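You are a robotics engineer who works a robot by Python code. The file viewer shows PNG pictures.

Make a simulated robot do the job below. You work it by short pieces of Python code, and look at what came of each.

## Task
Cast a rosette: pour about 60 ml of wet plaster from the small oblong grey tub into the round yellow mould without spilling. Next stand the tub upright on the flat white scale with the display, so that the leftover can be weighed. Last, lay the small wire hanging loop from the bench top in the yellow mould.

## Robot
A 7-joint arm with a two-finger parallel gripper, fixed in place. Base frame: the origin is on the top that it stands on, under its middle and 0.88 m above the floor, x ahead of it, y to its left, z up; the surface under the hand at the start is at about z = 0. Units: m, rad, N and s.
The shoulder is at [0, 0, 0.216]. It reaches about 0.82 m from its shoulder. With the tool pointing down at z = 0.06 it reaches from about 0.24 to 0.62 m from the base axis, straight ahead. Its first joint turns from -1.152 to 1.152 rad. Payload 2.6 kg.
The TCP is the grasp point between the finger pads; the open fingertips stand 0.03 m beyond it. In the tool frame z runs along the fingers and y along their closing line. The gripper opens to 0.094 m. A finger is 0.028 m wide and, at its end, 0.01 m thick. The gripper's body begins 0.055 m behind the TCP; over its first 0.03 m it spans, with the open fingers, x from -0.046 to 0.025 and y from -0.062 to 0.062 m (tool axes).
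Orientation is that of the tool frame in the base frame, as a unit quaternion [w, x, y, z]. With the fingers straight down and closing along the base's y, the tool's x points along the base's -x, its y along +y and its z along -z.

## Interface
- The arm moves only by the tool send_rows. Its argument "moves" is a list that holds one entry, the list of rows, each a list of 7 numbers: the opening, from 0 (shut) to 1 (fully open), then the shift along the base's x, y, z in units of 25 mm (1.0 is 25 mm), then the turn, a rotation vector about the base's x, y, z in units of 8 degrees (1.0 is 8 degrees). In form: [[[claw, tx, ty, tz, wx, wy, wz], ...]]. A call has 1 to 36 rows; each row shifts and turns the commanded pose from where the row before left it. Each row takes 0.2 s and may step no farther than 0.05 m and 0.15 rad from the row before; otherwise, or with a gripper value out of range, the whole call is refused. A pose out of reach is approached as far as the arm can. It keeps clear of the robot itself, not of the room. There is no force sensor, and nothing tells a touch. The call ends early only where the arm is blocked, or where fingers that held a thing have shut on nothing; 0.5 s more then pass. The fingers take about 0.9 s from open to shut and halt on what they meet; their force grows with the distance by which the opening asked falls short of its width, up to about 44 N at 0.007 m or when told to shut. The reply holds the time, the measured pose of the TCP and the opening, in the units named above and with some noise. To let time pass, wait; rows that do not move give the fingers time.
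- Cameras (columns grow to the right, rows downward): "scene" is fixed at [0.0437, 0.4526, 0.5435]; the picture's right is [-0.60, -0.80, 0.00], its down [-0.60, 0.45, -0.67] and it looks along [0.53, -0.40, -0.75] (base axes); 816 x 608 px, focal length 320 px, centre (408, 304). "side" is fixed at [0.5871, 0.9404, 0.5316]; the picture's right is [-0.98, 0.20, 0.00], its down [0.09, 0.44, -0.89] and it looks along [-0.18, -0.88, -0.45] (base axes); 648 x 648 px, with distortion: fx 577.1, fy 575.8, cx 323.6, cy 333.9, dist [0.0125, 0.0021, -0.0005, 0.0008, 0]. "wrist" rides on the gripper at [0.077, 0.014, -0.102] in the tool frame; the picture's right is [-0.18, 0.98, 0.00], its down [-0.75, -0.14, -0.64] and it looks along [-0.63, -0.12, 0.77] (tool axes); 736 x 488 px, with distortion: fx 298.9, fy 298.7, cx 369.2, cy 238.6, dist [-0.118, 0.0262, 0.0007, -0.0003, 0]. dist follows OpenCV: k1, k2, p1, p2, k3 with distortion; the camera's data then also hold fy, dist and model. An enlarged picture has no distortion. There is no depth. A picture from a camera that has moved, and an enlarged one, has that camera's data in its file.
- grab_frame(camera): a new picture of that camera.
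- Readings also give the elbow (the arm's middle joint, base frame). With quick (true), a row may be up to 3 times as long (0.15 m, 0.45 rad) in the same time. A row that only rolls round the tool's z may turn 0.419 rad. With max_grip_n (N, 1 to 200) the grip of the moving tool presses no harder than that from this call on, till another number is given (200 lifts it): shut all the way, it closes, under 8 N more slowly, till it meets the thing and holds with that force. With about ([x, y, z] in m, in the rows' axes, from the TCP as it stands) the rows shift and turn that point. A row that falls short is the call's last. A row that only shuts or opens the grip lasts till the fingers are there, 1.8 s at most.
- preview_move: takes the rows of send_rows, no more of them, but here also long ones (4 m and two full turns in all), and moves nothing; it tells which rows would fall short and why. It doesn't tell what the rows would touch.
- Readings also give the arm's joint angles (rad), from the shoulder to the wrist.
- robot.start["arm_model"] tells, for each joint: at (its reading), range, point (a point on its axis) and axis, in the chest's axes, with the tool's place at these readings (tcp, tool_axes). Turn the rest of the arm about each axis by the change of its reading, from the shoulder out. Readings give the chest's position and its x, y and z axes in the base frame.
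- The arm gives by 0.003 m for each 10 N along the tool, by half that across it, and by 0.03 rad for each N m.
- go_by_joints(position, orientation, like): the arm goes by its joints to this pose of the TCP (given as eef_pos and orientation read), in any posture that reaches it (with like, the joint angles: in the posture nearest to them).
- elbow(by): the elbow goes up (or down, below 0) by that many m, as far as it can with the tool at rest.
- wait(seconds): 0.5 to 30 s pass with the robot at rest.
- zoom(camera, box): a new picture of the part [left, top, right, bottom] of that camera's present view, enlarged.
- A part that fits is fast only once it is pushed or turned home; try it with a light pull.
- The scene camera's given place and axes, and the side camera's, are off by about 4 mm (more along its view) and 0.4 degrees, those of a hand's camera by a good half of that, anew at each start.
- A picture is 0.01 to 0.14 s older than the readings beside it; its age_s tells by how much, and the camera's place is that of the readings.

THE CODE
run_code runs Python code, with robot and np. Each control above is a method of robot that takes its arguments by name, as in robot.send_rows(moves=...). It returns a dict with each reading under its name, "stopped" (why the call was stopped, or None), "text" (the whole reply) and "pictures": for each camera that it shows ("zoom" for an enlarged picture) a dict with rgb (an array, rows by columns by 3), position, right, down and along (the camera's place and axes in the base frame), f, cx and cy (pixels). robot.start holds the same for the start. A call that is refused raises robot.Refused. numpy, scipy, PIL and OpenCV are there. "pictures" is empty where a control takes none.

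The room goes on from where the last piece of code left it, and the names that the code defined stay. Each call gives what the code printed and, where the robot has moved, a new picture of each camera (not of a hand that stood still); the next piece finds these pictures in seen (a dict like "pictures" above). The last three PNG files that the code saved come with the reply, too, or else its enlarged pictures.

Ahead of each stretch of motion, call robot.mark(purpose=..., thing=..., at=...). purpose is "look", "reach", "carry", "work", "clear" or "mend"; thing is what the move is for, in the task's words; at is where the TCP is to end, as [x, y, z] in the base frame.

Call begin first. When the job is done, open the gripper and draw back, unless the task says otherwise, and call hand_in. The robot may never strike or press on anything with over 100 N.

Request:
begin()

```text
The code runs in /workdir/runs/start0.
time_s: 0.0
eef_pos: [0.3557, 0.2714, 0.2636]
orientation: [0.0, 0.0, 1.0, -0.001]
width: 0.0939
joint angles: [-0.665, 0.368, -0.023, 1.396, -0.487, 1.648, 0.148]
elbow: [0.1103, 0.0856, 0.4944]
chest position: [-0.0001, 0.0011, 0.2167]
chest axes: [[1.0, 0.0, 0.0], [0.0, 1.0, 0.0], [0.0, 0.0, 1.0]]
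at 0 s; pictures: scene, wrist, side
```

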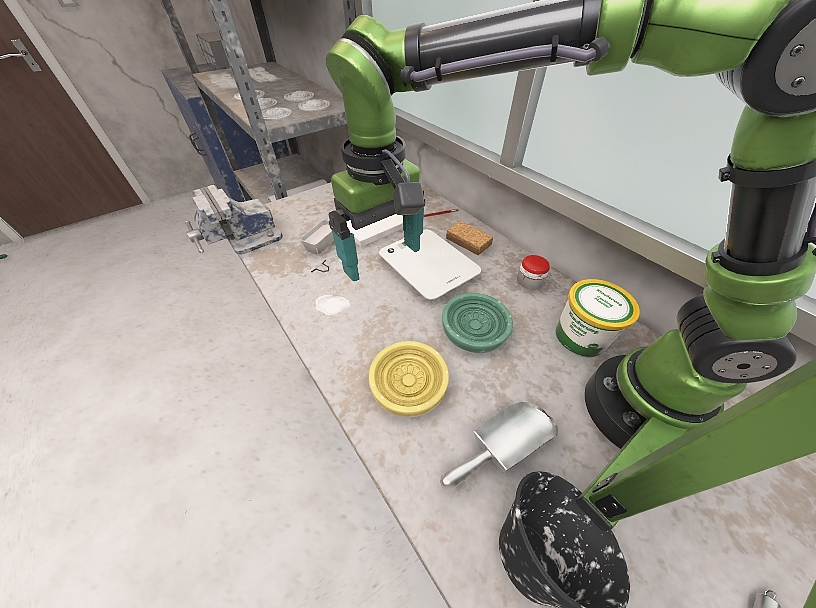

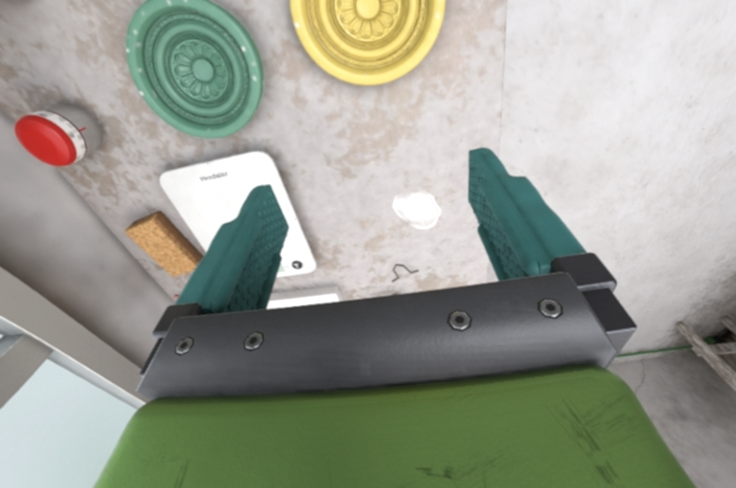

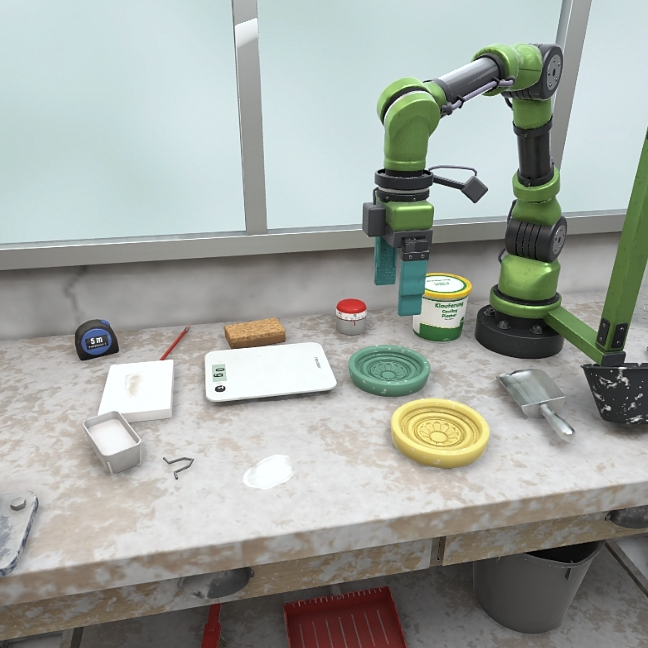

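```python
print({k:(v if k!='pictures' else None) for k,v in robot.start.items()})
for k,v in robot.start['pictures'].items():
    print(k,{a:b for a,b in v.items() if a!='rgb'})
from PIL import Image
z1=robot.zoom(camera='side',box=[60,380,168,488])
z2=robot.zoom(camera='scene',box=[280,200,380,300])
z3=robot.zoom(camera='side',box=[380,375,500,495])
for z in (z1,z2,z3):
    print(z['text']);print({a:(b if a!='rgb' else b.shape) for a,b in z['pictures']['zoom'].items()})
```

```text
{'stopped': None, 'text': 'time_s: 0.0\neef_pos: [0.3557, 0.2714, 0.2636]\norientation: [0.0, 0.0, 1.0, -0.001]\nwidth: 0.0939\njoint angles: [-0.665, 0.368, -0.023, 1.396, -0.487, 1.648, 0.148]\nelbow: [0.1103, 0.0856, 0.4944]\nchest position: [-0.0001, 0.0011, 0.2167]\nchest axes: [[1.0, 0.0, 0.0], [0.0, 1.0, 0.0], [0.0, 0.0, 1.0]]', 'time_s': 0.0, 'eef_pos': [0.3557, 0.2714, 0.2636], 'orientation': [0.0, 0.0, 1.0, -0.001], 'width': 0.0939, 'joint angles': [-0.665, 0.368, -0.023, 1.396, -0.487, 1.648, 0.148], 'elbow': [0.1103, 0.0856, 0.4944], 'chest position': [-0.0001, 0.0011, 0.2167], 'chest axes': [[1.0, 0.0, 0.0], [0.0, 1.0, 0.0], [0.0, 0.0, 1.0]], 'pictures': None, 'arm_model': {'at': [-0.66532, 0.36826, -0.02234, 1.39714, -0.4866, 1.64689, 0.148], 'range': [[-1.11701, 1.11701], [-1.46608, 2.05949], [-2.56563, 2.56563], [0.03491, 2.56563], [-2.86234, 2.86234], [-2.86234, 2.86234], [-3.00197, 3.00197]], 'point': [[0.0, 0.0, -0.116], [0.0, 0.0, 0.0], [0.0263, 0.0207, 0.0868], [0.1086, 0.0844, 0.2792], [0.1906, 0.1462, 0.2873], [0.3562, 0.2702, 0.2466], [0.3562, 0.2702, 0.1816]], 'axis': [[0.0, 0.0, -1.0], [-0.6174, 0.7867, 0.0], [0.2832, 0.2223, 0.9329], [-0.6008, 0.7993, -0.008], [0.7852, 0.5883, -0.1932], [-0.1278, 0.8565, -0.5001], [-0.0001, 0.0, -1.0]], 'slides': [False, False, False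, False, False, False, False], 'tcp': [0.3561, 0.2702, 0.0466], 'tool_axes': [[-1.0, 0.0, 0.0001], [0.0, 1.0, 0.0], [-0.0001, 0.0, -1.0]]}}
scene {'position': array([0.0437, 0.4526, 0.5435]), 'right': array([-0.5969, -0.8023,  0.    ]), 'down': array([-0.5992,  0.4457, -0.6651]), 'along': array([ 0.5336, -0.397 , -0.7468]), 'f': 320.3, 'cx': 408.0, 'cy': 304.0, 'age_s': 0.037}
wrist {'position': array([0.2795, 0.283 , 0.3646]), 'right': array([ 0.1839,  0.9829, -0.0015]), 'down': array([ 0.7532, -0.14  ,  0.6427]), 'along': array([ 0.6315, -0.1193, -0.7661]), 'f': 298.9, 'cx': 369.2, 'cy': 238.6, 'fy': 298.7, 'dist': array([-0.118 ,  0.0262,  0.0007, -0.0003,  0.    ]), 'model': 'radial', 'age_s': 0.051}
side {'position': array([0.5871, 0.9404, 0.5316]), 'right': array([-0.9802,  0.1982,  0.    ]), 'down': array([ 0.0887,  0.4385, -0.8943]), 'along': array([-0.1772, -0.8766, -0.4474]), 'f': 577.1, 'cx': 323.6, 'cy': 333.9, 'fy': 575.8, 'dist': array([ 0.0125,  0.0021, -0.0005,  0.0008,  0.    ]), 'model': 'radial', 'age_s': 0.047}
5.99 times; it has an f, cx and cy of its own
{'position': array([0.5871, 0.9404, 0.5316]), 'right': array([-0.9802,  0.1982,  0.    ]), 'down': array([ 0.0887,  0.4385, -0.8943]), 'along': array([-0.1772, -0.8766, -0.4474]), 'f': 3457.0, 'cx': 1578.0, 'cy': -276.8, 'age_s': 0.047, 'rgb': (648, 648, 3)}
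6.08 times; it has an f, cx and cy of its own
{'position': array([0.0437, 0.4526, 0.5435]), 'right': array([-0.5969, -0.8023,  0.    ]), 'down': array([-0.5992,  0.4457, -0.6651]), 'along': array([ 0.5336, -0.397 , -0.7468]), 'f': 1947.7, 'cx': 882.2, 'cy': 632.3, 'age_s': 0.037, 'rgb': (608, 816, 3)}
5.39 times; it has an f, cx and cy of its own
{'position': array([0.5871, 0.9404, 0.5316]), 'right': array([-0.9802,  0.1982,  0.    ]), 'down': array([ 0.0887,  0.4385, -0.8943]), 'along': array([-0.1772, -0.8766, -0.4474]), 'f': 3111.8, 'cx': -302.4, 'cy': -221.9, 'age_s': 0.047, 'rgb': (648, 648, 3)}
at 0 s; pictures: 002_zoom.png, 003_zoom.png, 004_zoom.png
```

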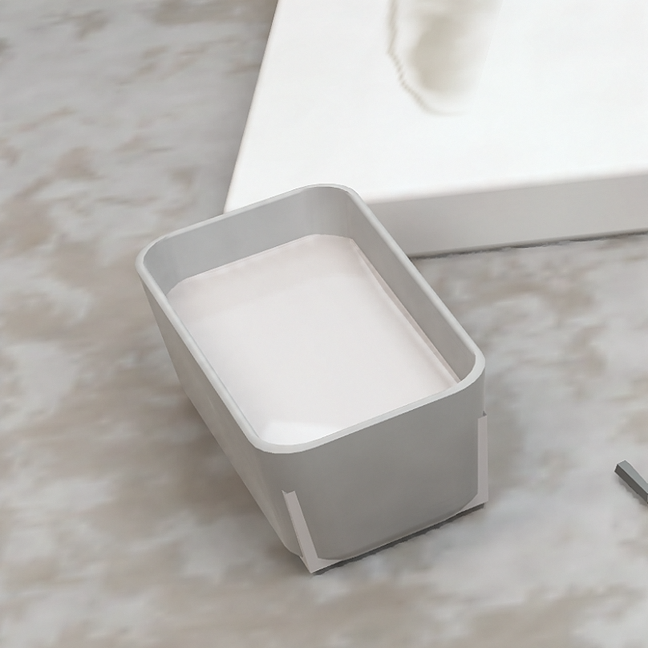

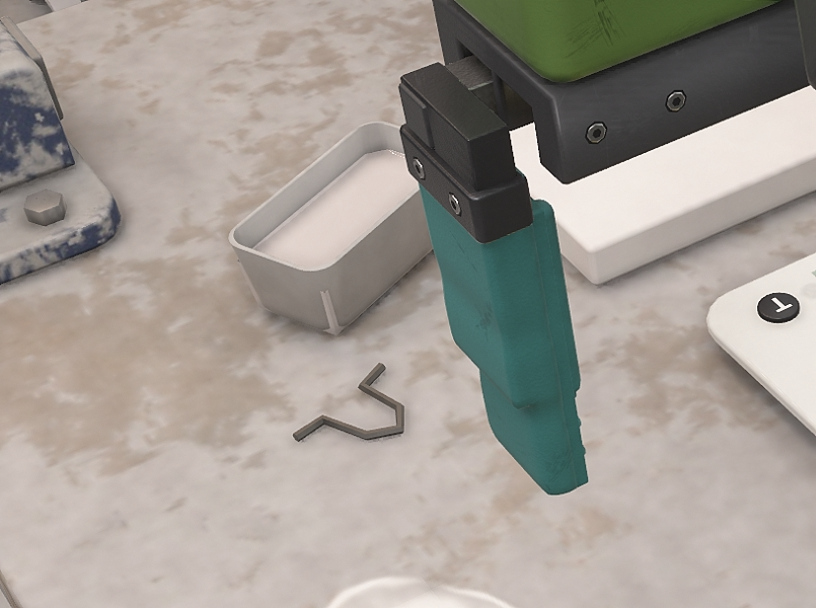

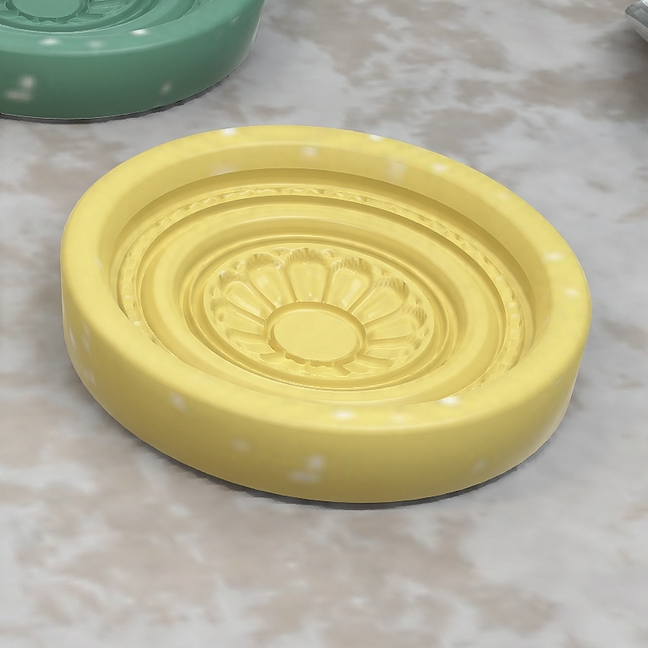

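```python
import cv2
from scipy.spatial.transform import Rotation as Rot
from scipy.optimize import least_squares
def ray(p,u,v):
    if 'dist' in p and p['dist'] is not None:
        K=np.array([[p['f'],0,p['cx']],[0,p.get('fy',p['f']),p['cy']],[0,0,1]])
        x,y=cv2.undistortPointsIter(np.array([[[u,v]]],float),K,np.array(p['dist']),None,None,(3,100,1e-9))[0,0]
    else:
        x=(u-p['cx'])/p['f'];y=(v-p['cy'])/p['f']
    d=np.array(p['along'])+x*np.array(p['right'])+y*np.array(p['down'])
    return np.array(p['position']),d/np.linalg.norm(d)
def onz(p,u,v,z=0):
    o,d=ray(p,u,v);return o+d*(z-o[2])/d[2]
def proj(p,X):
    X=np.atleast_2d(X)-p['position']
    c=np.stack([X@p['right'],X@p['down'],X@p['along']],1)
    K=np.array([[p['f'],0,p['cx']],[0,p.get('fy',p['f']),p['cy']],[0,0,1]])
    d=np.array(p['dist']) if 'dist' in p else np.zeros(5)
    return cv2.projectPoints(c,np.zeros(3),np.zeros(3),K,d)[0][:,0]
def tri(*obs):
    A=np.zeros((3,3));b=np.zeros(3);rs=[ray(*o) for o in obs]
    for o,d in rs:
        M=np.eye(3)-np.outer(d,d);A+=M;b+=M@o
    X=np.linalg.solve(A,b)
    return X,[np.linalg.norm(np.cross(X-o,d)) for o,d in rs]
np.set_printoptions(precision=4,suppress=True)
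P1=z1['pictures']['zoom'];P2=z2['pictures']['zoom'];P3=z3['pictures']['zoom']
def Z(cam,box): return robot.zoom(camera=cam,box=box)['pictures']['zoom']
P4=Z('side',[130,410,238,518])
P5=Z('scene',[358,328,458,428])
P6=Z('side',[195,300,345,450])
```

```text
at 0 s; pictures: 005_zoom.png, 006_zoom.png, 007_zoom.png
```

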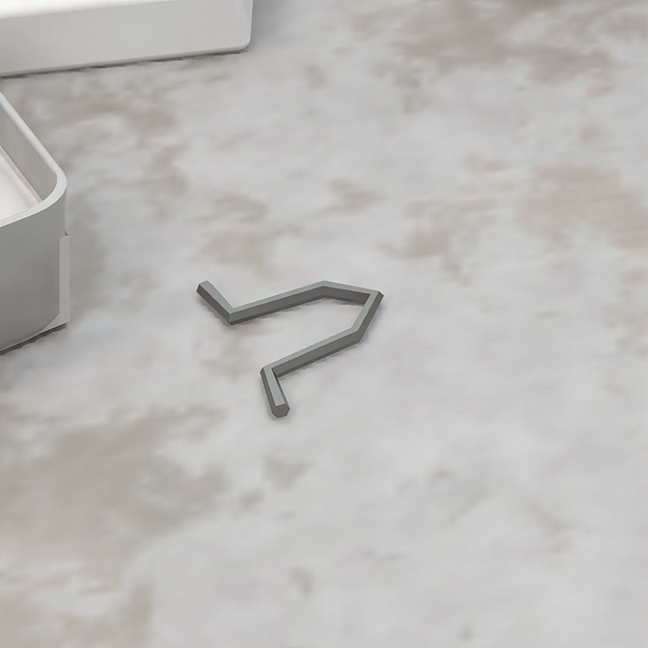

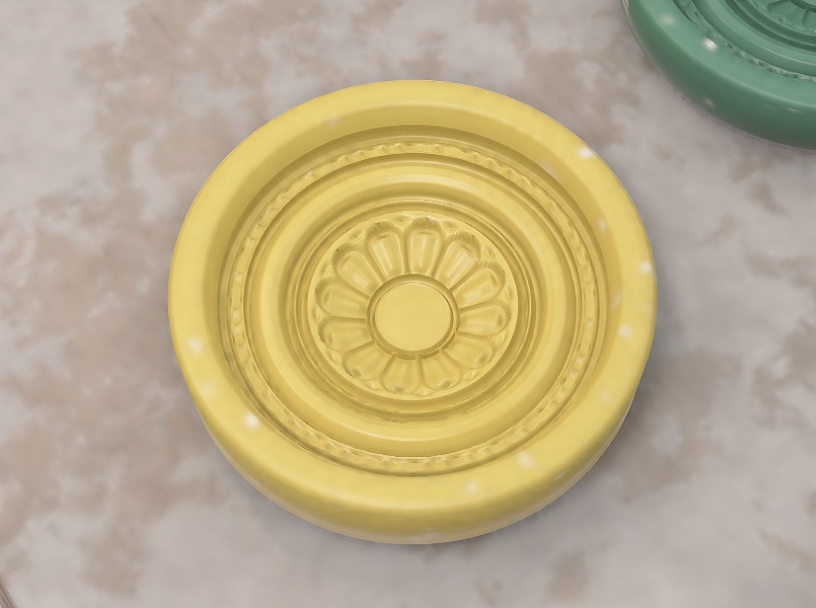

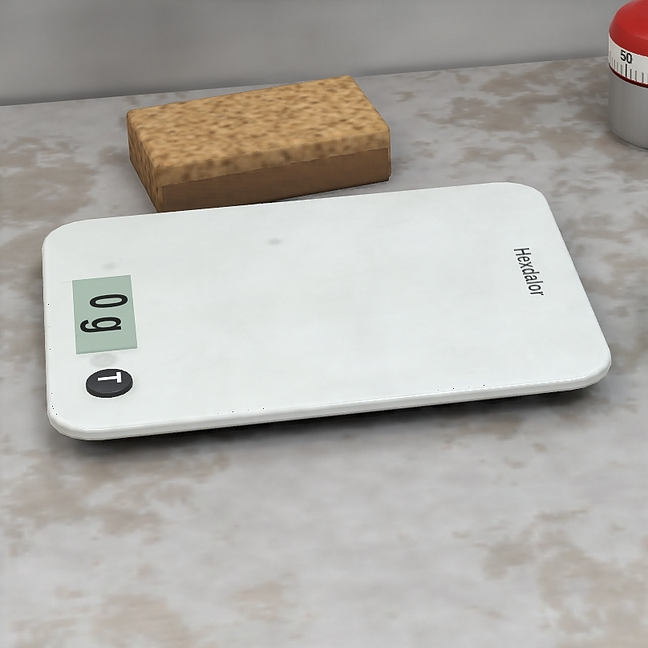

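```python
P7=Z('wrist',[345,230,465,310])
P8=Z('wrist',[280,0,460,120])
P9=Z('scene',[370,205,510,310])
```

```text
at 0 s; pictures: 008_zoom.png, 009_zoom.png, 010_zoom.png
```

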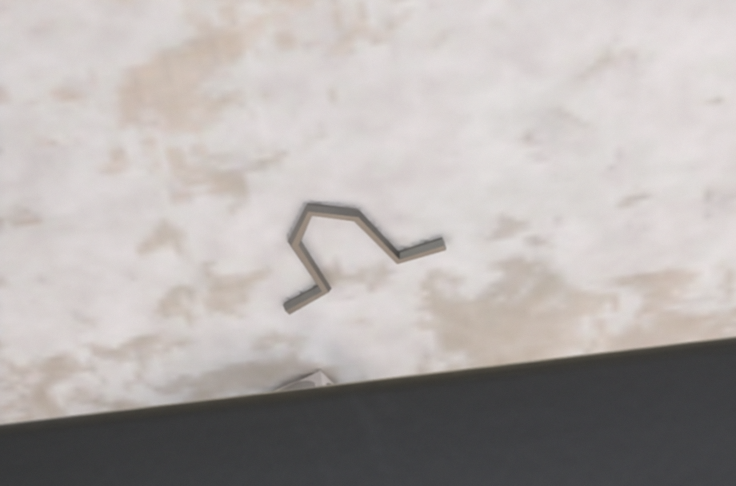

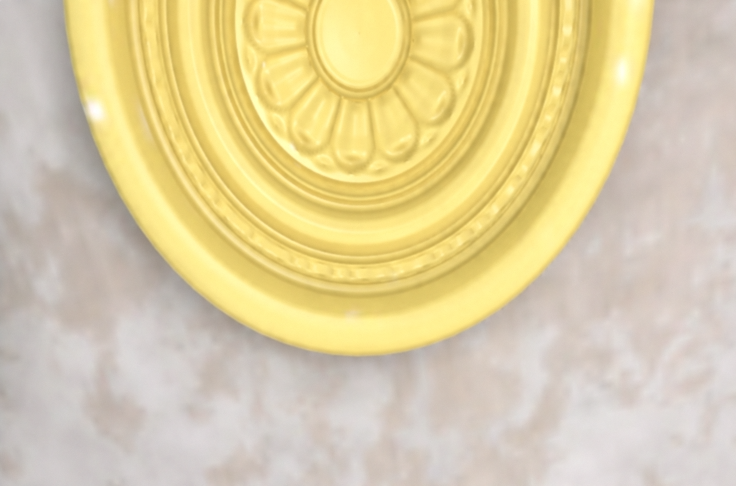

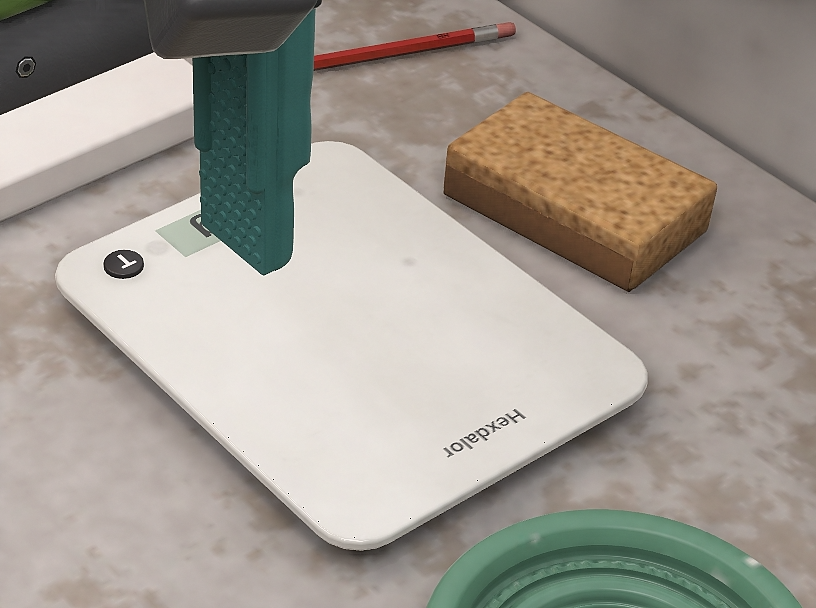

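```python
P10=Z('wrist',[140,140,350,290])
P11=Z('side',[345,215,455,325])
P12=Z('wrist',[100,0,310,140])
```

```text
at 0 s; pictures: 011_zoom.png, 012_zoom.png, 013_zoom.png
```

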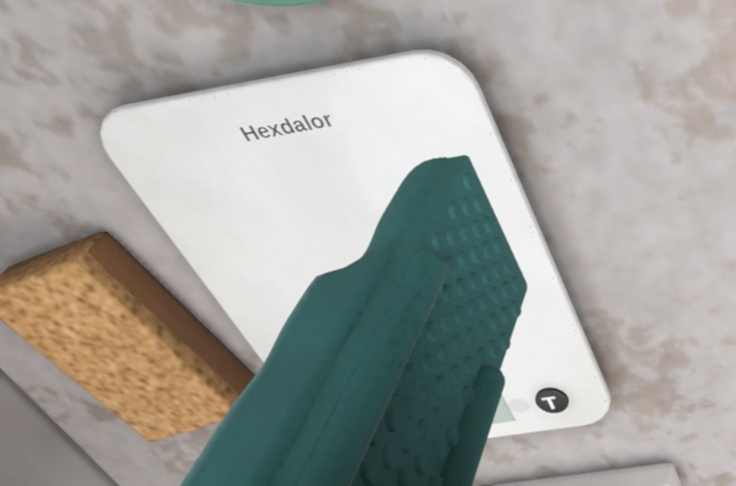

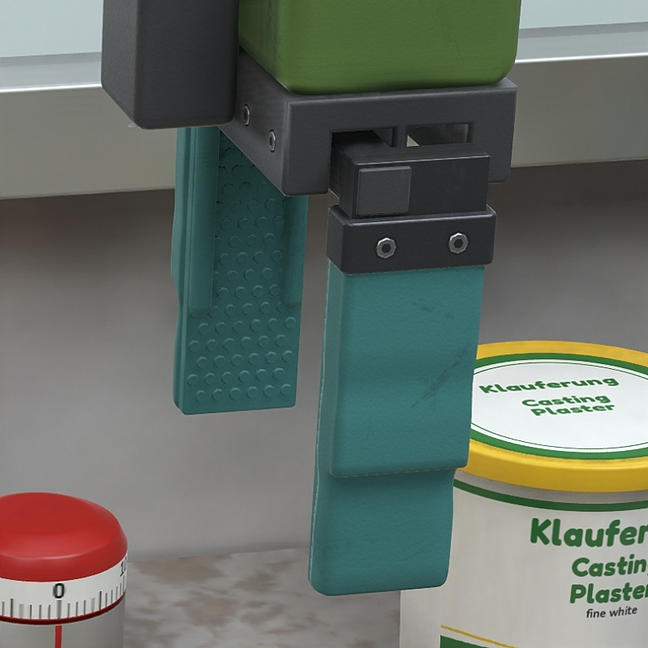

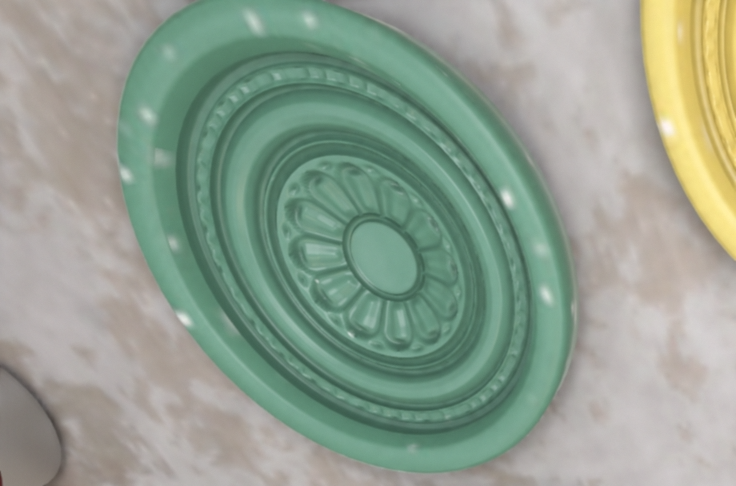

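```python
OBS={
'endA':[('side',P4,203,289),('scene',P2,382,367),('wrist',P7,287,308)],
'bendA':[('side',P4,232,316),('scene',P2,364,386),('wrist',P7,325,289)],
'shA':[('side',P4,325,290),('scene',P2,400,405),('wrist',P7,295,241)],
'apex':[('side',P4,377,297),('scene',P2,401,430),('wrist',P7,310,209)],
'shB':[('side',P4,356,335),('scene',P2,367,435),('wrist',P7,358,214)],
'bendB':[('side',P4,268,373),('scene',P2,324,420),('wrist',P7,398,257)],
'endB':[('side',P4,281,410),('scene',P2,296,437),('wrist',P7,443,244)],
'T':[('side',P6,109,381),('scene',P9,124,263),('wrist',P10,552,402)],
'mc':[('side',P3,314,334),('scene',P5,413,316),('wrist',P8,359,32)],
'H':[('side',P6,521,252),('scene',P9,519,414),('wrist',P10,247,134)],
'r':[('side',P6,537,293),('scene',P9,447,451),('wrist',P10,328,120)],
'spot':[('side',P6,275,241),('scene',P9,409,262)],
'cork':[('side',P6,389,180),('scene',P9,630,290),('wrist',P10,107,232)],
'f1':[('side',P11,296,406),('scene',P9,266,275),('wrist',P10,468,157)],
'f2':[('side',P11,184,414),('scene',P9,201,224),('wrist',P10,526,288)],
}
for k,o in OBS.items():
    X,r=tri(*[a[1:] for a in o]);print(k,X,np.array(r))
```

```text
endA [0.6809 0.2471 0.0022] [0.0009 0.0033 0.0033]
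bendA [0.6737 0.2592 0.0028] [0.0011 0.0035 0.0035]
shA [0.6525 0.2531 0.0029] [0.0015 0.0033 0.0031]
apex [0.64   0.2591 0.0028] [0.0008 0.0034 0.0033]
shB [0.6448 0.2722 0.0029] [0.001  0.0034 0.0032]
bendB [0.6646 0.2818 0.0025] [0.0008 0.0034 0.0033]
endB [0.6615 0.2954 0.0027] [0.001  0.0031 0.0031]
T [0.5942 0.1016 0.0204] [0.001  0.0032 0.0034]
mc [0.2775 0.2794 0.0031] [0.0003 0.0022 0.002 ]
H [0.4185 0.0251 0.0167] [0.0019 0.0027 0.0031]
r [0.4187 0.0638 0.0182] [0.0014 0.0023 0.0025]
spot [ 0.5194 -0.005   0.0164] [0.0007 0.0007]
cork [ 0.4606 -0.084   0.0005] [0.0021 0.003  0.0037]
f1 [0.3409 0.2198 0.2342] [0.0025 0.0023 0.0022]
f2 [0.3684 0.2201 0.2344] [0.0023 0.0017 0.002 ]
at 0 s; pictures: none, as the robot has not moved
```

```python
def corr(p,c):
    # c: 6 vec in the camera's own axes: shift, rotation
    q=dict(p);R=np.stack([p['right'],p['down'],p['along']],1)
    U,_,Vt=np.linalg.svd(R);R=U@Vt
    q['position']=np.array(p['position'])+R@c[:3]
    R2=R@Rot.from_rotvec(c[3:]).as_matrix()
    q['right'],q['down'],q['along']=R2.T
    return q
cams=['side','scene','wrist']
KNOWN={'f1':(np.array([0.3559-0.014,0.2713-0.047,0.2335]),np.array([.001,.001,.0015])),
       'f2':(np.array([0.3559+0.014,0.2713-0.047,0.2335]),np.array([.001,.001,.0015])),
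       'cork':(np.array([0,0,0.0]),np.array([1e3,1e3,.0015]))}
for k in ['endA','bendA','shA','apex','shB','bendB','endB']: KNOWN[k]=(np.array([0,0,0.0015]),np.array([1e3,1e3,.002]))
def bundle(OBS,KNOWN):
    names=list(OBS)
    x0=np.concatenate([np.zeros(18)]+[tri(*[a[1:] for a in OBS[k]])[0] for k in names])
    def res(x):
        r=[]
        C={c:x[6*i:6*i+6] for i,c in enumerate(cams)}
        for c in cams:
            s=0.55 if c=='wrist' else 1
            r+=list(C[c]/(s*np.array([.003,.003,.005,.005,.005,.005])))
        for j,k in enumerate(names):
            X=x[18+3*j:21+3*j]
            for c,p,u,v in OBS[k]:
                sg=0.0012 if k[0]!='f' else (0.006 if c=='wrist' else 0.002)
                r+=list((proj(corr(p,C[c]),X)[0]-[u,v])/p['f']/sg)
            if k in KNOWN: r+=list((X-KNOWN[k][0])/KNOWN[k][1])
        return np.array(r)
    s=least_squares(res,x0,x_scale=0.001)
    return {c:s.x[6*i:6*i+6] for i,c in enumerate(cams)},{k:s.x[18+3*j:21+3*j] for j,k in enumerate(names)},s
CAL,PTS,s=bundle(OBS,KNOWN)
print(CAL,s.cost)
for k in PTS: print(k,PTS[k])
```

```text
{'side': array([-0.0003, -0.0003, -0.0033, -0.0014, -0.0014, -0.0035]), 'scene': array([-0.0021,  0.002 ,  0.0023,  0.001 , -0.0067,  0.0013]), 'wrist': array([ 0.0019, -0.0014,  0.0026,  0.0016, -0.0005,  0.0005])} 7.043605310436883
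endA [0.6824 0.2508 0.001 ]
bendA [0.6753 0.2629 0.0017]
shA [0.654  0.2568 0.0017]
apex [0.6415 0.2628 0.0017]
shB [0.6463 0.2759 0.0017]
bendB [0.6662 0.2855 0.0014]
endB [0.6631 0.2989 0.0015]
T [0.5957 0.1058 0.0195]
mc [0.2789 0.2831 0.0045]
H [0.4198 0.0311 0.0175]
r [0.4197 0.0693 0.0189]
spot [0.5215 0.0033 0.018 ]
cork [ 0.4624 -0.0778  0.0004]
f1 [0.342  0.2238 0.2343]
f2 [0.3697 0.2238 0.2339]
at 0 s; pictures: none, as the robot has not moved
```

```python
def crop(p,box,name,s=3,grid=20,pts=None,lines=None):
    im=np.array(p['rgb'])[box[1]:box[3],box[0]:box[2]].astype(np.uint8)
    im=cv2.resize(im,None,fx=s,fy=s,interpolation=cv2.INTER_CUBIC)
    f=lambda u,v:(int(round((u-box[0]+.5)*s-.5)),int(round((v-box[1]+.5)*s-.5)))
    if grid:
        for u in range(-(-box[0]//grid)*grid,box[2],grid):
            x=f(u,0)[0];cv2.line(im,(x,0),(x,8),(255,0,0),1);cv2.putText(im,str(u),(x-12,20),0,0.35,(255,0,0),1)
            for v in range(-(-box[1]//grid)*grid,box[3],grid): cv2.circle(im,f(u,v),1,(0,0,255),-1)
        for v in range(-(-box[1]//grid)*grid,box[3],grid):
            y=f(0,v)[1];cv2.putText(im,str(v),(2,y+4),0,0.35,(255,0,0),1)
    if pts is not None:
        for u,v in pts: cv2.circle(im,f(u,v),1,(255,0,0),-1)
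    if lines is not None:
        for L in lines:
            cv2.polylines(im,[np.array([f(*a) for a in L])],False,(255,0,0),1,cv2.LINE_AA)
    Image.fromarray(im).save(name)
crop(P1,[110,160,520,590],'a.png',s=2.5)
crop(P2,[210,100,460,350],'b.png',s=4)
```

```text
at 0 s; pictures: a.png, b.png
```

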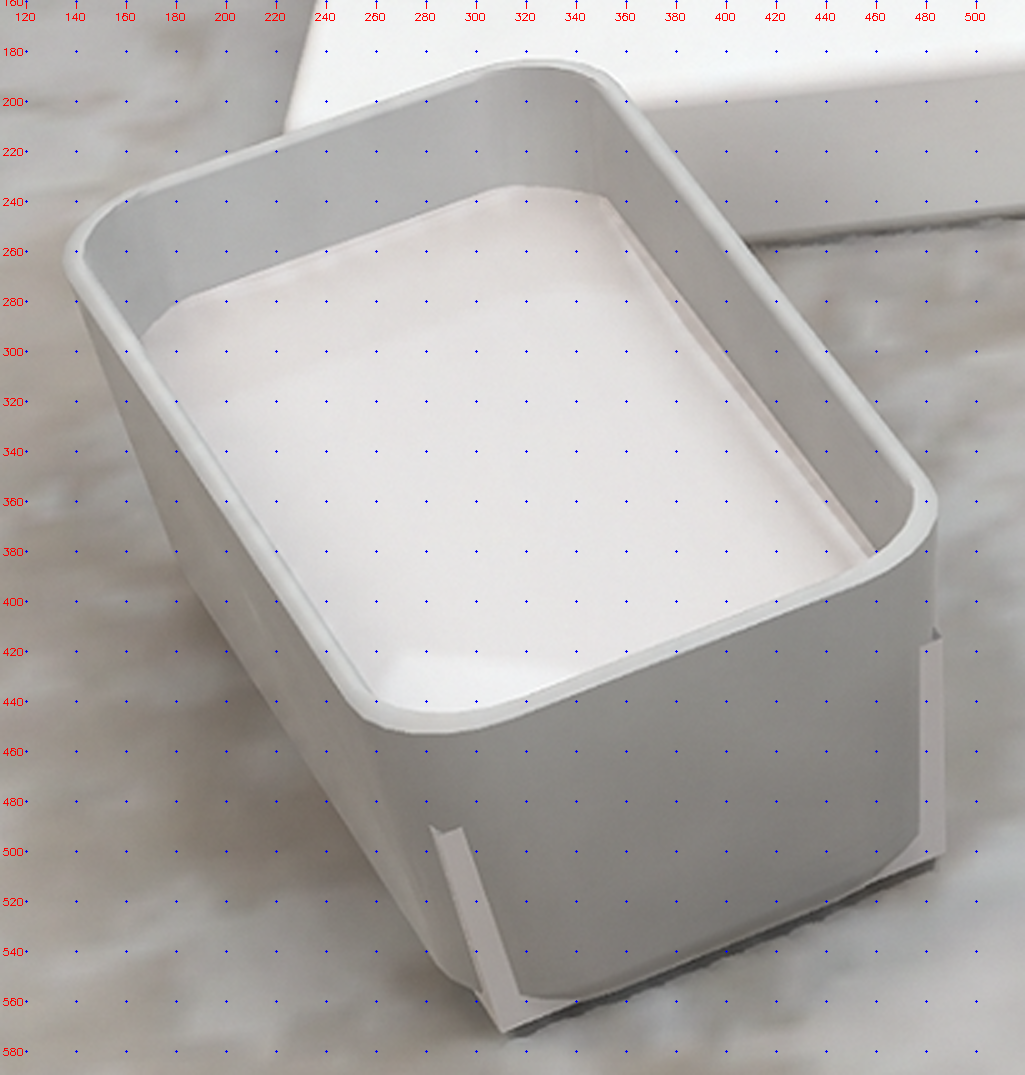

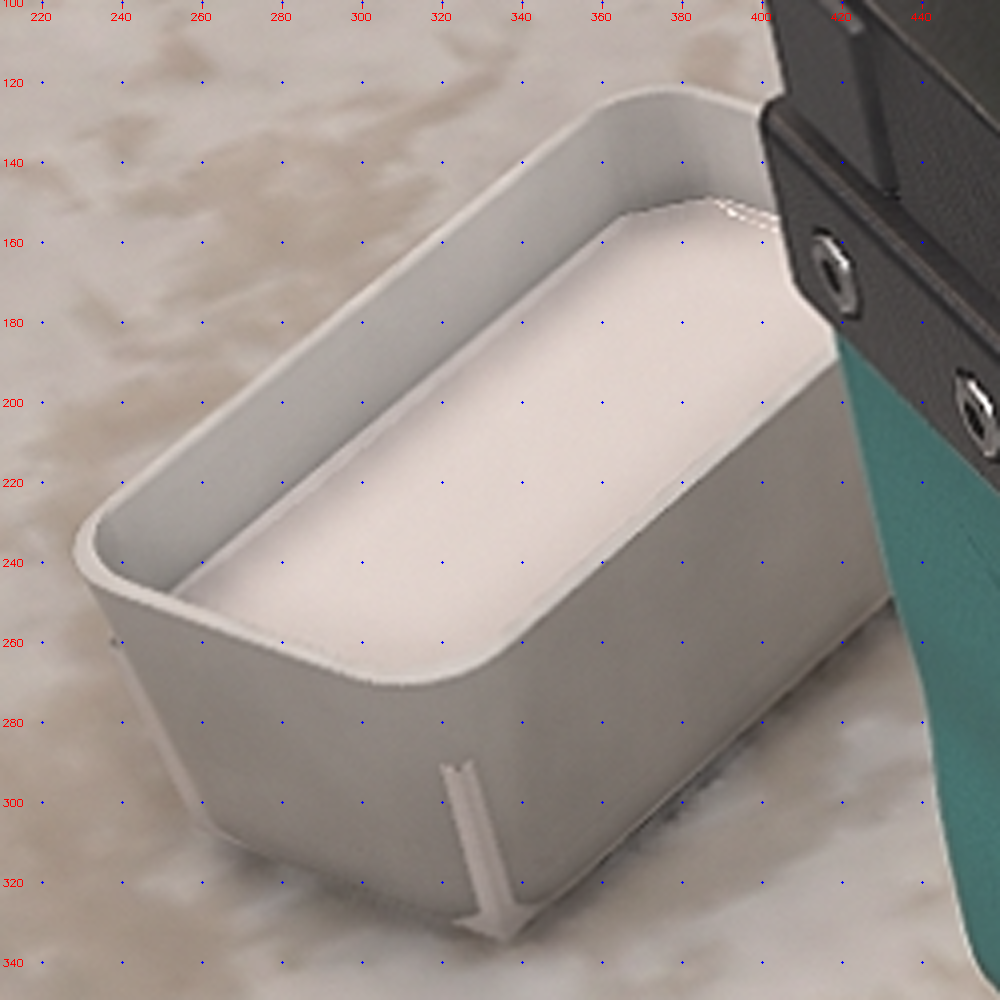

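```python
def C(p,cam): return corr(p,CAL[cam])
p1=C(P1,'side');p2=C(P2,'scene')
rim1=[(135,264),(141,249),(160,236),(200,221),(260,200),(300,186.5),(322,183),(345,186),(360,197),(400,247),(440,297),(475,342),(484,362),(478,379),(460,391),(400,414.5),(340,438),(310,450),(285,453),(262,449),(250,440),(220,393),(180,333),(150,289)]
rim2=[(228,238),(232,228),(260,204.5),(300,172),(340,139.5),(360,124.5),(378,121),(395,124),(415,194),(380,223),(340,258.5),(328,267),(312,271),(295,268.5),(260,255),(235,247)]
def sdf(xy,cx,cy,yaw,L,W,r):
    d=xy-[cx,cy];a=np.array([np.cos(yaw),np.sin(yaw)]);b=np.array([-a[1],a[0]])
    q=np.abs(np.stack([d@a,d@b],-1))-[L/2-r,W/2-r]
    return np.linalg.norm(np.maximum(q,0),axis=-1)+np.minimum(q.max(-1),0)-r
def res(x):
    pts=np.array([onz(p1,u,v,x[6]) for u,v in rim1]+[onz(p2,u,v,x[6]) for u,v in rim2])
    return sdf(pts[:,:2],*x[:6])
s=least_squares(res,[0.75,0.23,2.0,0.1,0.06,0.01,0.04],x_scale=[.001,.001,.02,.001,.001,.001,.001]);TUB=s.x;print(TUB,np.degrees(TUB[2]),np.abs(s.fun).max())
a=np.array([np.cos(TUB[2]),np.sin(TUB[2]),0]);b=np.array([-a[1],a[0],0]);c0=np.array([TUB[0],TUB[1],0])
loc=lambda X:np.array([(X-c0)@a,(X-c0)@b,X[2]])
for n,o in {'corner bottom':[(p1,487.5,501),(p2,335,334.5)],'corner top':[(p1,486,415),(p2,323.5,292)],'farcorner top':[(p1,287,494),(p2,237,260.5)],'liq kink':[(p1,182,280),(p2,387,149)]}.items():
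    X,r=tri(*o);print(n,X,loc(X),r)
for z in (0.001,0.002): print(loc(onz(p1,311,572,z)),loc(onz(p1,487.5,501,z)),loc(onz(p2,335,334.5,z)))
for z in (0.026,0.028,0.030):
    print(z,[loc(onz(p1,u,v,z)) for u,v in [(240,260),(400,303),(287,494),(486,415)]],[loc(onz(p2,u,v,z)) for u,v in [(300,206)]])
```

```text
[0.7518 0.2251 2.0252 0.1045 0.0541 0.0116 0.0389] 116.03682410921553 0.0008734993946175607
corner bottom [0.7128 0.2578 0.0017] [0.0465 0.0207 0.0017] [np.float64(6.268216672082766e-05), np.float64(6.268216672088217e-05)]
corner top [0.7096 0.2586 0.0271] [0.0486 0.0232 0.0271] [np.float64(9.584924725271164e-05), np.float64(9.584924725256689e-05)]
farcorner top [0.7515 0.2789 0.027 ] [ 0.0485 -0.0234  0.027 ] [np.float64(7.459617746146274e-05), np.float64(7.459617746142349e-05)]
liq kink [0.7872 0.1898 0.0273] [-0.0472 -0.0164  0.0273] [np.float64(0.00026684520447796303), np.float64(0.00026684520447781054)]
[ 0.0452 -0.021   0.001 ] [0.0455 0.021  0.001 ] [0.0459 0.02   0.001 ]
[ 0.0465 -0.0213  0.002 ] [0.0467 0.0206 0.002 ] [0.0468 0.021  0.002 ]
0.026 [array([-0.0495, -0.0018,  0.026 ]), array([-0.0079,  0.0235,  0.026 ]), array([ 0.0473, -0.0231,  0.026 ]), array([0.0469, 0.0236, 0.026 ])] [array([ 0.0042, -0.0252,  0.026 ])]
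0.028 [array([-0.0465, -0.0024,  0.028 ]), array([-0.0051,  0.0227,  0.028 ]), array([ 0.0499, -0.0237,  0.028 ]), array([0.0496, 0.0229, 0.028 ])] [array([ 0.0062, -0.0231,  0.028 ])]
0.03 [array([-0.0435, -0.0031,  0.03  ]), array([-0.0022,  0.022 ,  0.03  ]), array([ 0.0526, -0.0242,  0.03  ]), array([0.0522, 0.0221, 0.03  ])] [array([ 0.0082, -0.0209,  0.03  ])]
at 0 s; pictures: none, as the robot has not moved
```

```python
AM=robot.start['arm_model'];Q0=np.array(AM['at']);JR=np.array(AM['range']);JP=np.array(AM['point']);JA=np.array(AM['axis']);JA/=np.linalg.norm(JA,axis=1)[:,None]
CH=np.array([0,0.001,0.2167])
def fk(q,all=False):
    R=np.eye(3);t=np.zeros(3);pts=[]
    for i in range(7):
        pts.append(R@JP[i]+t+CH)
        Ri=Rot.from_rotvec(JA[i]*(q[i]-Q0[i])).as_matrix()
        t=t+R@(JP[i]-Ri@JP[i]);R=R@Ri
    p=R@np.array(AM['tcp'])+t+CH;Rt=R@np.array(AM['tool_axes']).T
    return (p,Rt,np.array(pts)) if all else (p,Rt)
def ori(yaw,tilt,roll=0):
    # camera on top / outward; yaw = heading of the fingers, tilt from straight down (deg)
    R0=np.array([[1,0,0],[0,-1,0],[0,0,-1.]])
    return (Rot.from_euler('z',yaw,degrees=True)*Rot.from_euler('y',-tilt,degrees=True)).as_matrix()@R0@Rot.from_euler('z',roll,degrees=True).as_matrix()
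def ik(p,R,q0,w=0.002):
    def r(q):
        a,b=fk(q);return np.concatenate([(a-p)*5,Rot.from_matrix(b@R.T).as_rotvec(),w*(q-q0)])
    s=least_squares(r,np.clip(q0,JR[:,0]+1e-3,JR[:,1]-1e-3),bounds=(JR[:,0],JR[:,1]))
    return s.x,np.linalg.norm(s.fun[:3])/5,np.linalg.norm(s.fun[3:6])
P13=Z('side',[60,330,220,490]);P14=Z('side',[0,440,160,600]);P15=Z('side',[350,140,500,290])
```

```text
at 0 s; pictures: 014_zoom.png, 015_zoom.png, 016_zoom.png
```

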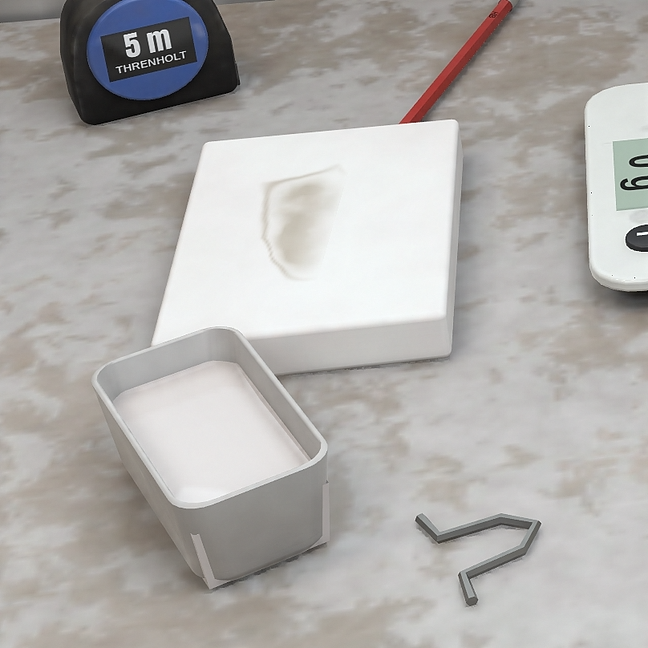

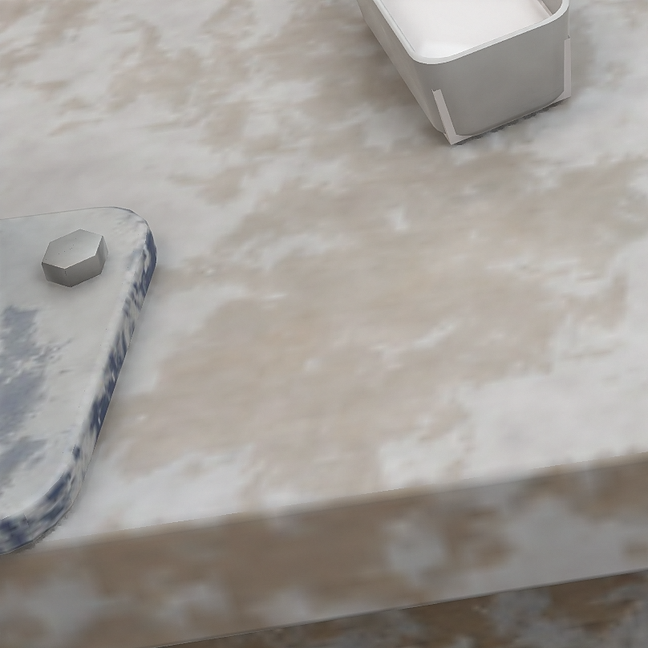

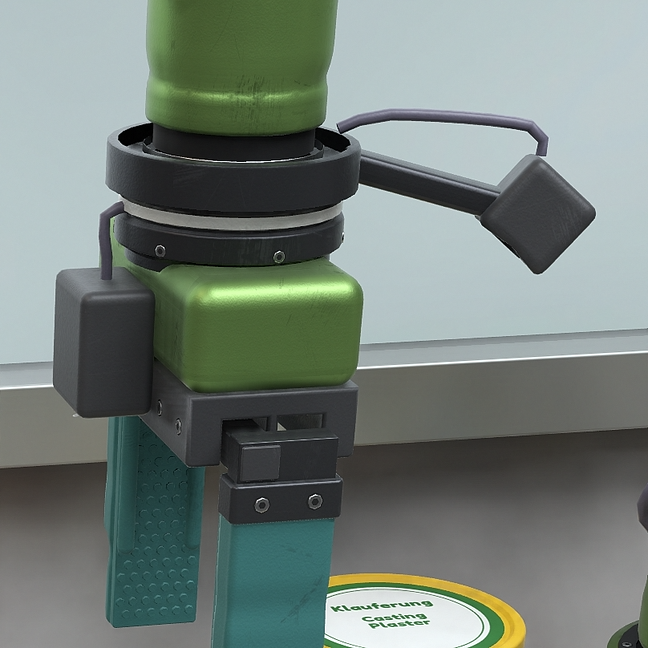

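```python
p13=C(P13,'side');p6=C(P6,'side');p9=C(P9,'scene');p3=C(P3,'side');p5=C(P5,'scene');p8=C(P8,'wrist')
print('slab bottom',onz(p13,451,357),onz(p13,280,376))
for z in (0.018,0.02,0.022): print(z,[onz(p13,u,v,z) for u,v in [(446,317),(152,345),(204,143),(457,121)]])
print('vice',onz(C(P14,'side'),140,215,0.012))
# scale
sc=[(p6,43,250),(p6,45,330),(p6,47,405),(p6,80,221),(p6,280,202),(p6,490,183),(p6,552,210),(p6,580,285),(p6,607,350),(p6,90,428),(p6,340,403),(p6,570,379)]
pts=np.array([onz(p,u,v,0.018) for p,u,v in sc])
s=least_squares(lambda x:sdf(pts[:,:2],*x,0.015),[0.51,0.05,0,0.21,0.15]);SC=s.x;print('scale',SC,np.abs(s.fun).max())
# mould inner rim
mi=[(p3,u,v) for u,v in [(97,258),(130,190),(200,152),(290,143),(400,161),(480,200),(540,265),(551,310),(520,368),(450,397),(360,405),(260,392),(170,352),(115,300)]]+[(p5,u,v) for u,v in [(203,300),(230,195),(310,125),(413,103),(520,128),(595,195),(622,300),(590,395),(510,460),(413,478),(310,458),(235,392)]]
def r(x):
    P=np.array([onz(p,u,v,x[3]) for p,u,v in mi]);return np.linalg.norm(P[:,:2]-x[:2],axis=1)-x[2]
s=least_squares(r,[0.279,0.283,0.06,0.025]);MO=s.x;print('mould inner',MO,np.abs(s.fun).max())
print([np.linalg.norm(onz(p5,u,v,MO[3]-.003)[:2]-MO[:2]) for u,v in [(168,300),(657,300)]])
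S0=robot.start['pictures'];ps=C(S0['side'],'side');pc=C(S0['scene'],'scene')
print('green',tri((ps,389,373),(pc,476,324)),'bucket top',tri((ps,443,284),(pc,603,302)),'timer',tri((ps,351,304),(pc,535,263)))
print('scoop',tri((ps,570,437),(pc,447,481)),onz(pc,525,403,.02),onz(pc,557,428,.02))
print('black bowl',tri((ps,583,367),(pc,535,473)))
print('splat',onz(ps,270,471),onz(pc,332,304))
print('post',tri((ps,612,362),(pc,600,510)))
```

```text
slab bottom [0.6753 0.1494 0.    ] [0.74   0.1497 0.    ]
0.018 [array([0.6752, 0.1481, 0.018 ]), array([0.785, 0.146, 0.018]), array([ 0.7854, -0.0127,  0.018 ]), array([ 0.6761, -0.0117,  0.018 ])]
0.02 [array([0.6748, 0.1512, 0.02  ]), array([0.7842, 0.1491, 0.02  ]), array([ 0.7846, -0.009 ,  0.02  ]), array([ 0.6758, -0.008 ,  0.02  ])]
0.022 [array([0.6745, 0.1543, 0.022 ]), array([0.7835, 0.1522, 0.022 ]), array([ 0.7838, -0.0053,  0.022 ]), array([ 0.6754, -0.0043,  0.022 ])]
vice [0.8408 0.305  0.012 ]
scale [ 0.51    0.0516 -0.0013  0.219   0.1679] 0.0008872323679836036
mould inner [0.2793 0.2833 0.0618 0.0276] 0.0014460159502488676
[np.float64(0.0723870046567764), np.float64(0.07221908532844969)]
green (array([0.298 , 0.0931, 0.0082]), [np.float64(0.00017844415947956932), np.float64(0.00017844415947973426)]) bucket top (array([ 0.1483, -0.0542,  0.111 ]), [np.float64(0.0008416562661706477), np.float64(0.0008416562661706837)]) timer (array([ 0.3207, -0.104 ,  0.0594]), [np.float64(0.0007486651141535633), np.float64(0.0007486651141534994)])
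scoop (array([0.106 , 0.3437, 0.0258]), [np.float64(0.0022562091332449115), np.float64(0.0022562091332449445)]) [0.1194 0.1553 0.02  ] [0.0607 0.1474 0.02  ]
black bowl (array([0.0398, 0.2573, 0.0851]), [np.float64(0.0001116781947045635), np.float64(0.00011167819470461233)])
splat [0.5361 0.3067 0.    ] [0.5379 0.3082 0.    ]
post (array([-0.038 ,  0.2203,  0.0668]), [np.float64(0.0026192976328026363), np.float64(0.002619297632802655)])
at 0 s; pictures: none, as the robot has not moved
```

```python
def uv(d): return np.array([np.cos(np.radians(d)),np.sin(np.radians(d)),0])
poses={'hook':(np.array([0.722,0.240,0.036]),ori(-13,68)),
'grasp':(np.array([0.705,0.212,0.033]),ori(-18,66)),
'mid':(np.array([0.5,0.25,0.08]),ori(30,66)),
'pour0':(np.array([0.285,0.20,0.07]),ori(95,66)),
'pour1':(np.array([0.285,0.21,0.11]),ori(95,30)),
'scale':(np.array([0.475,0.045,0.051]),ori(10,66)),
'loop':(np.array([0.64,0.26,0.034]),ori(25,35))}
rng=np.random.default_rng(0)
for k,(p,R) in poses.items():
    sols=[]
    for j5 in (-2.4,-0.8,0.8,2.4):
        for j6 in (-1,1):
            for j7 in (-2.4,0,2.4):
                q,e1,e2=ik(p,R,np.array([-0.4,1.0,0,1.0,j5,j6,j7]),w=np.array([.0005,.0005,.02,.0005,.0005,.0005,.0005]))
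                if e1<5e-4 and e2<2e-3 and not any(np.abs(q-s).max()<0.3 for s in sols): sols.append(q)
    print(k,'wrist dist',np.linalg.norm(p-0.2*R[:,2]-CH))
    for q in sols: print('   ',q.round(2))
```

```text
hook wrist dist 0.618880085379459
    [-0.48  1.54  0.    0.4  -1.61  0.76 -1.65]
    [-0.67  1.68 -1.25  0.4  -2.86 -0.59  1.49]
    [-0.48  1.55  0.    0.39  1.92 -0.76  1.88]
    [-0.28  1.82  1.91  0.41  2.86  1.07 -2.04]
grasp wrist dist 0.6035063249593992
    [-0.47  1.4   0.    0.67 -1.72  0.81 -1.48]
    [-0.78  1.62 -1.2   0.67 -2.86 -0.52  1.45]
    [-0.47  1.4   0.    0.67  1.84 -0.81  2.09]
    [-0.13  1.83  1.8   0.68  2.86  1.32 -2.08]
mid wrist dist 0.3804237792251413
    [-0.43  0.71 -0.    2.01  0.1  -0.85 -2.86]
    [-0.04  0.78  0.47  2.01  0.23 -0.83  3.  ]
    [-0.43  0.71 -0.    2.01  2.79  0.85 -0.17]
pour0 wrist dist 0.3084069449303866
    [-0.06  0.64  0.    2.28 -1.3  -1.38 -2.52]
    [-0.06  0.64  0.    2.28  1.05  1.38 -0.16]
    [ 1.03  1.42  1.26  2.28  2.86 -0.46 -1.3 ]
pour1 wrist dist 0.3203995392051332
    [-0.36  0.24 -0.    2.24 -2.08 -0.81 -1.76]
    [-0.36  0.24  0.    2.24  0.63  0.81  0.95]
    [ 0.77  0.73  1.37  2.24  2.86 -0.63 -0.68]
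scale wrist dist 0.30713244217881286
    [-0.04  0.7  -0.    2.29  0.18 -1.18 -2.8 ]
    [ 0.51  0.82  0.58  2.29  0.25 -1.13  3.  ]
    [-0.04  0.7  -0.    2.29  2.67  1.18 -0.3 ]
loop wrist dist 0.5761990962953282
    [-0.39  1.13 -0.04  0.96 -2.86 -0.53 -0.03]
    [-0.16  1.17  0.47  0.96 -0.82  0.59 -3.  ]
    [-0.37  1.13  0.    0.96 -0.05  0.52  2.89]
    [-0.24  1.15  0.31  0.96  2.86 -0.55  0.3 ]
at 0 s; pictures: none, as the robot has not moved
```

```python
def q2R(q): return Rot.from_quat([q[1],q[2],q[3],q[0]]).as_matrix()
def R2q(R): q=Rot.from_matrix(R).as_quat();return [float(q[3]),float(q[0]),float(q[1]),float(q[2])]
CMD={'p':np.array([0.3559,0.2713,0.2635]),'R':q2R([0,0,1,0]),'g':1.0}
def mkrows(seq,p=None,R=None):
    p=CMD['p'] if p is None else p;R=CMD['R'] if R is None else R;rows=[]
    for P,Q,g in seq:
        rows.append([float(g)]+[float(v) for v in (np.array(P)-p)/0.025]+[float(v) for v in Rot.from_matrix(Q@R.T).as_rotvec()/np.radians(8)]);p=np.array(P);R=Q
    return rows
seq=[(np.array([0.5,0.27,0.21]),ori(-90,15),1),(np.array([0.64,0.26,0.11]),ori(-13,55),1),(*poses['hook'],1),(*poses['grasp'],1),
(np.array([0.70,0.22,0.08]),ori(-15,66),1),(np.array([0.62,0.27,0.10]),ori(30,66),1),(np.array([0.45,0.25,0.10]),ori(70,66),1),(*poses['pour0'],1),(*poses['pour1'],1),(*poses['pour0'],1),(np.array([0.40,0.15,0.08]),ori(50,66),1),(*poses['scale'],1),(np.array([0.45,0.04,0.12]),ori(10,60),1),(*poses['loop'],1)]
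r=robot.preview_move(moves=[mkrows(seq)]);print(r)
```

```text
{'stopped': None, 'text': 'would fall short: row 12, 13 (row 12: joint 1, 5 at its end (1 is at the shoulder); short by 0.13 m and 0.681 rad; another posture of the arm reaches the last pose)', 'would fall short': 'row 12, 13 (row 12: joint 1, 5 at its end (1 is at the shoulder); short by 0.13 m and 0.681 rad; another posture of the arm reaches the last pose)', 'pictures': {}}
at 0 s; pictures: scene, wrist, side
```

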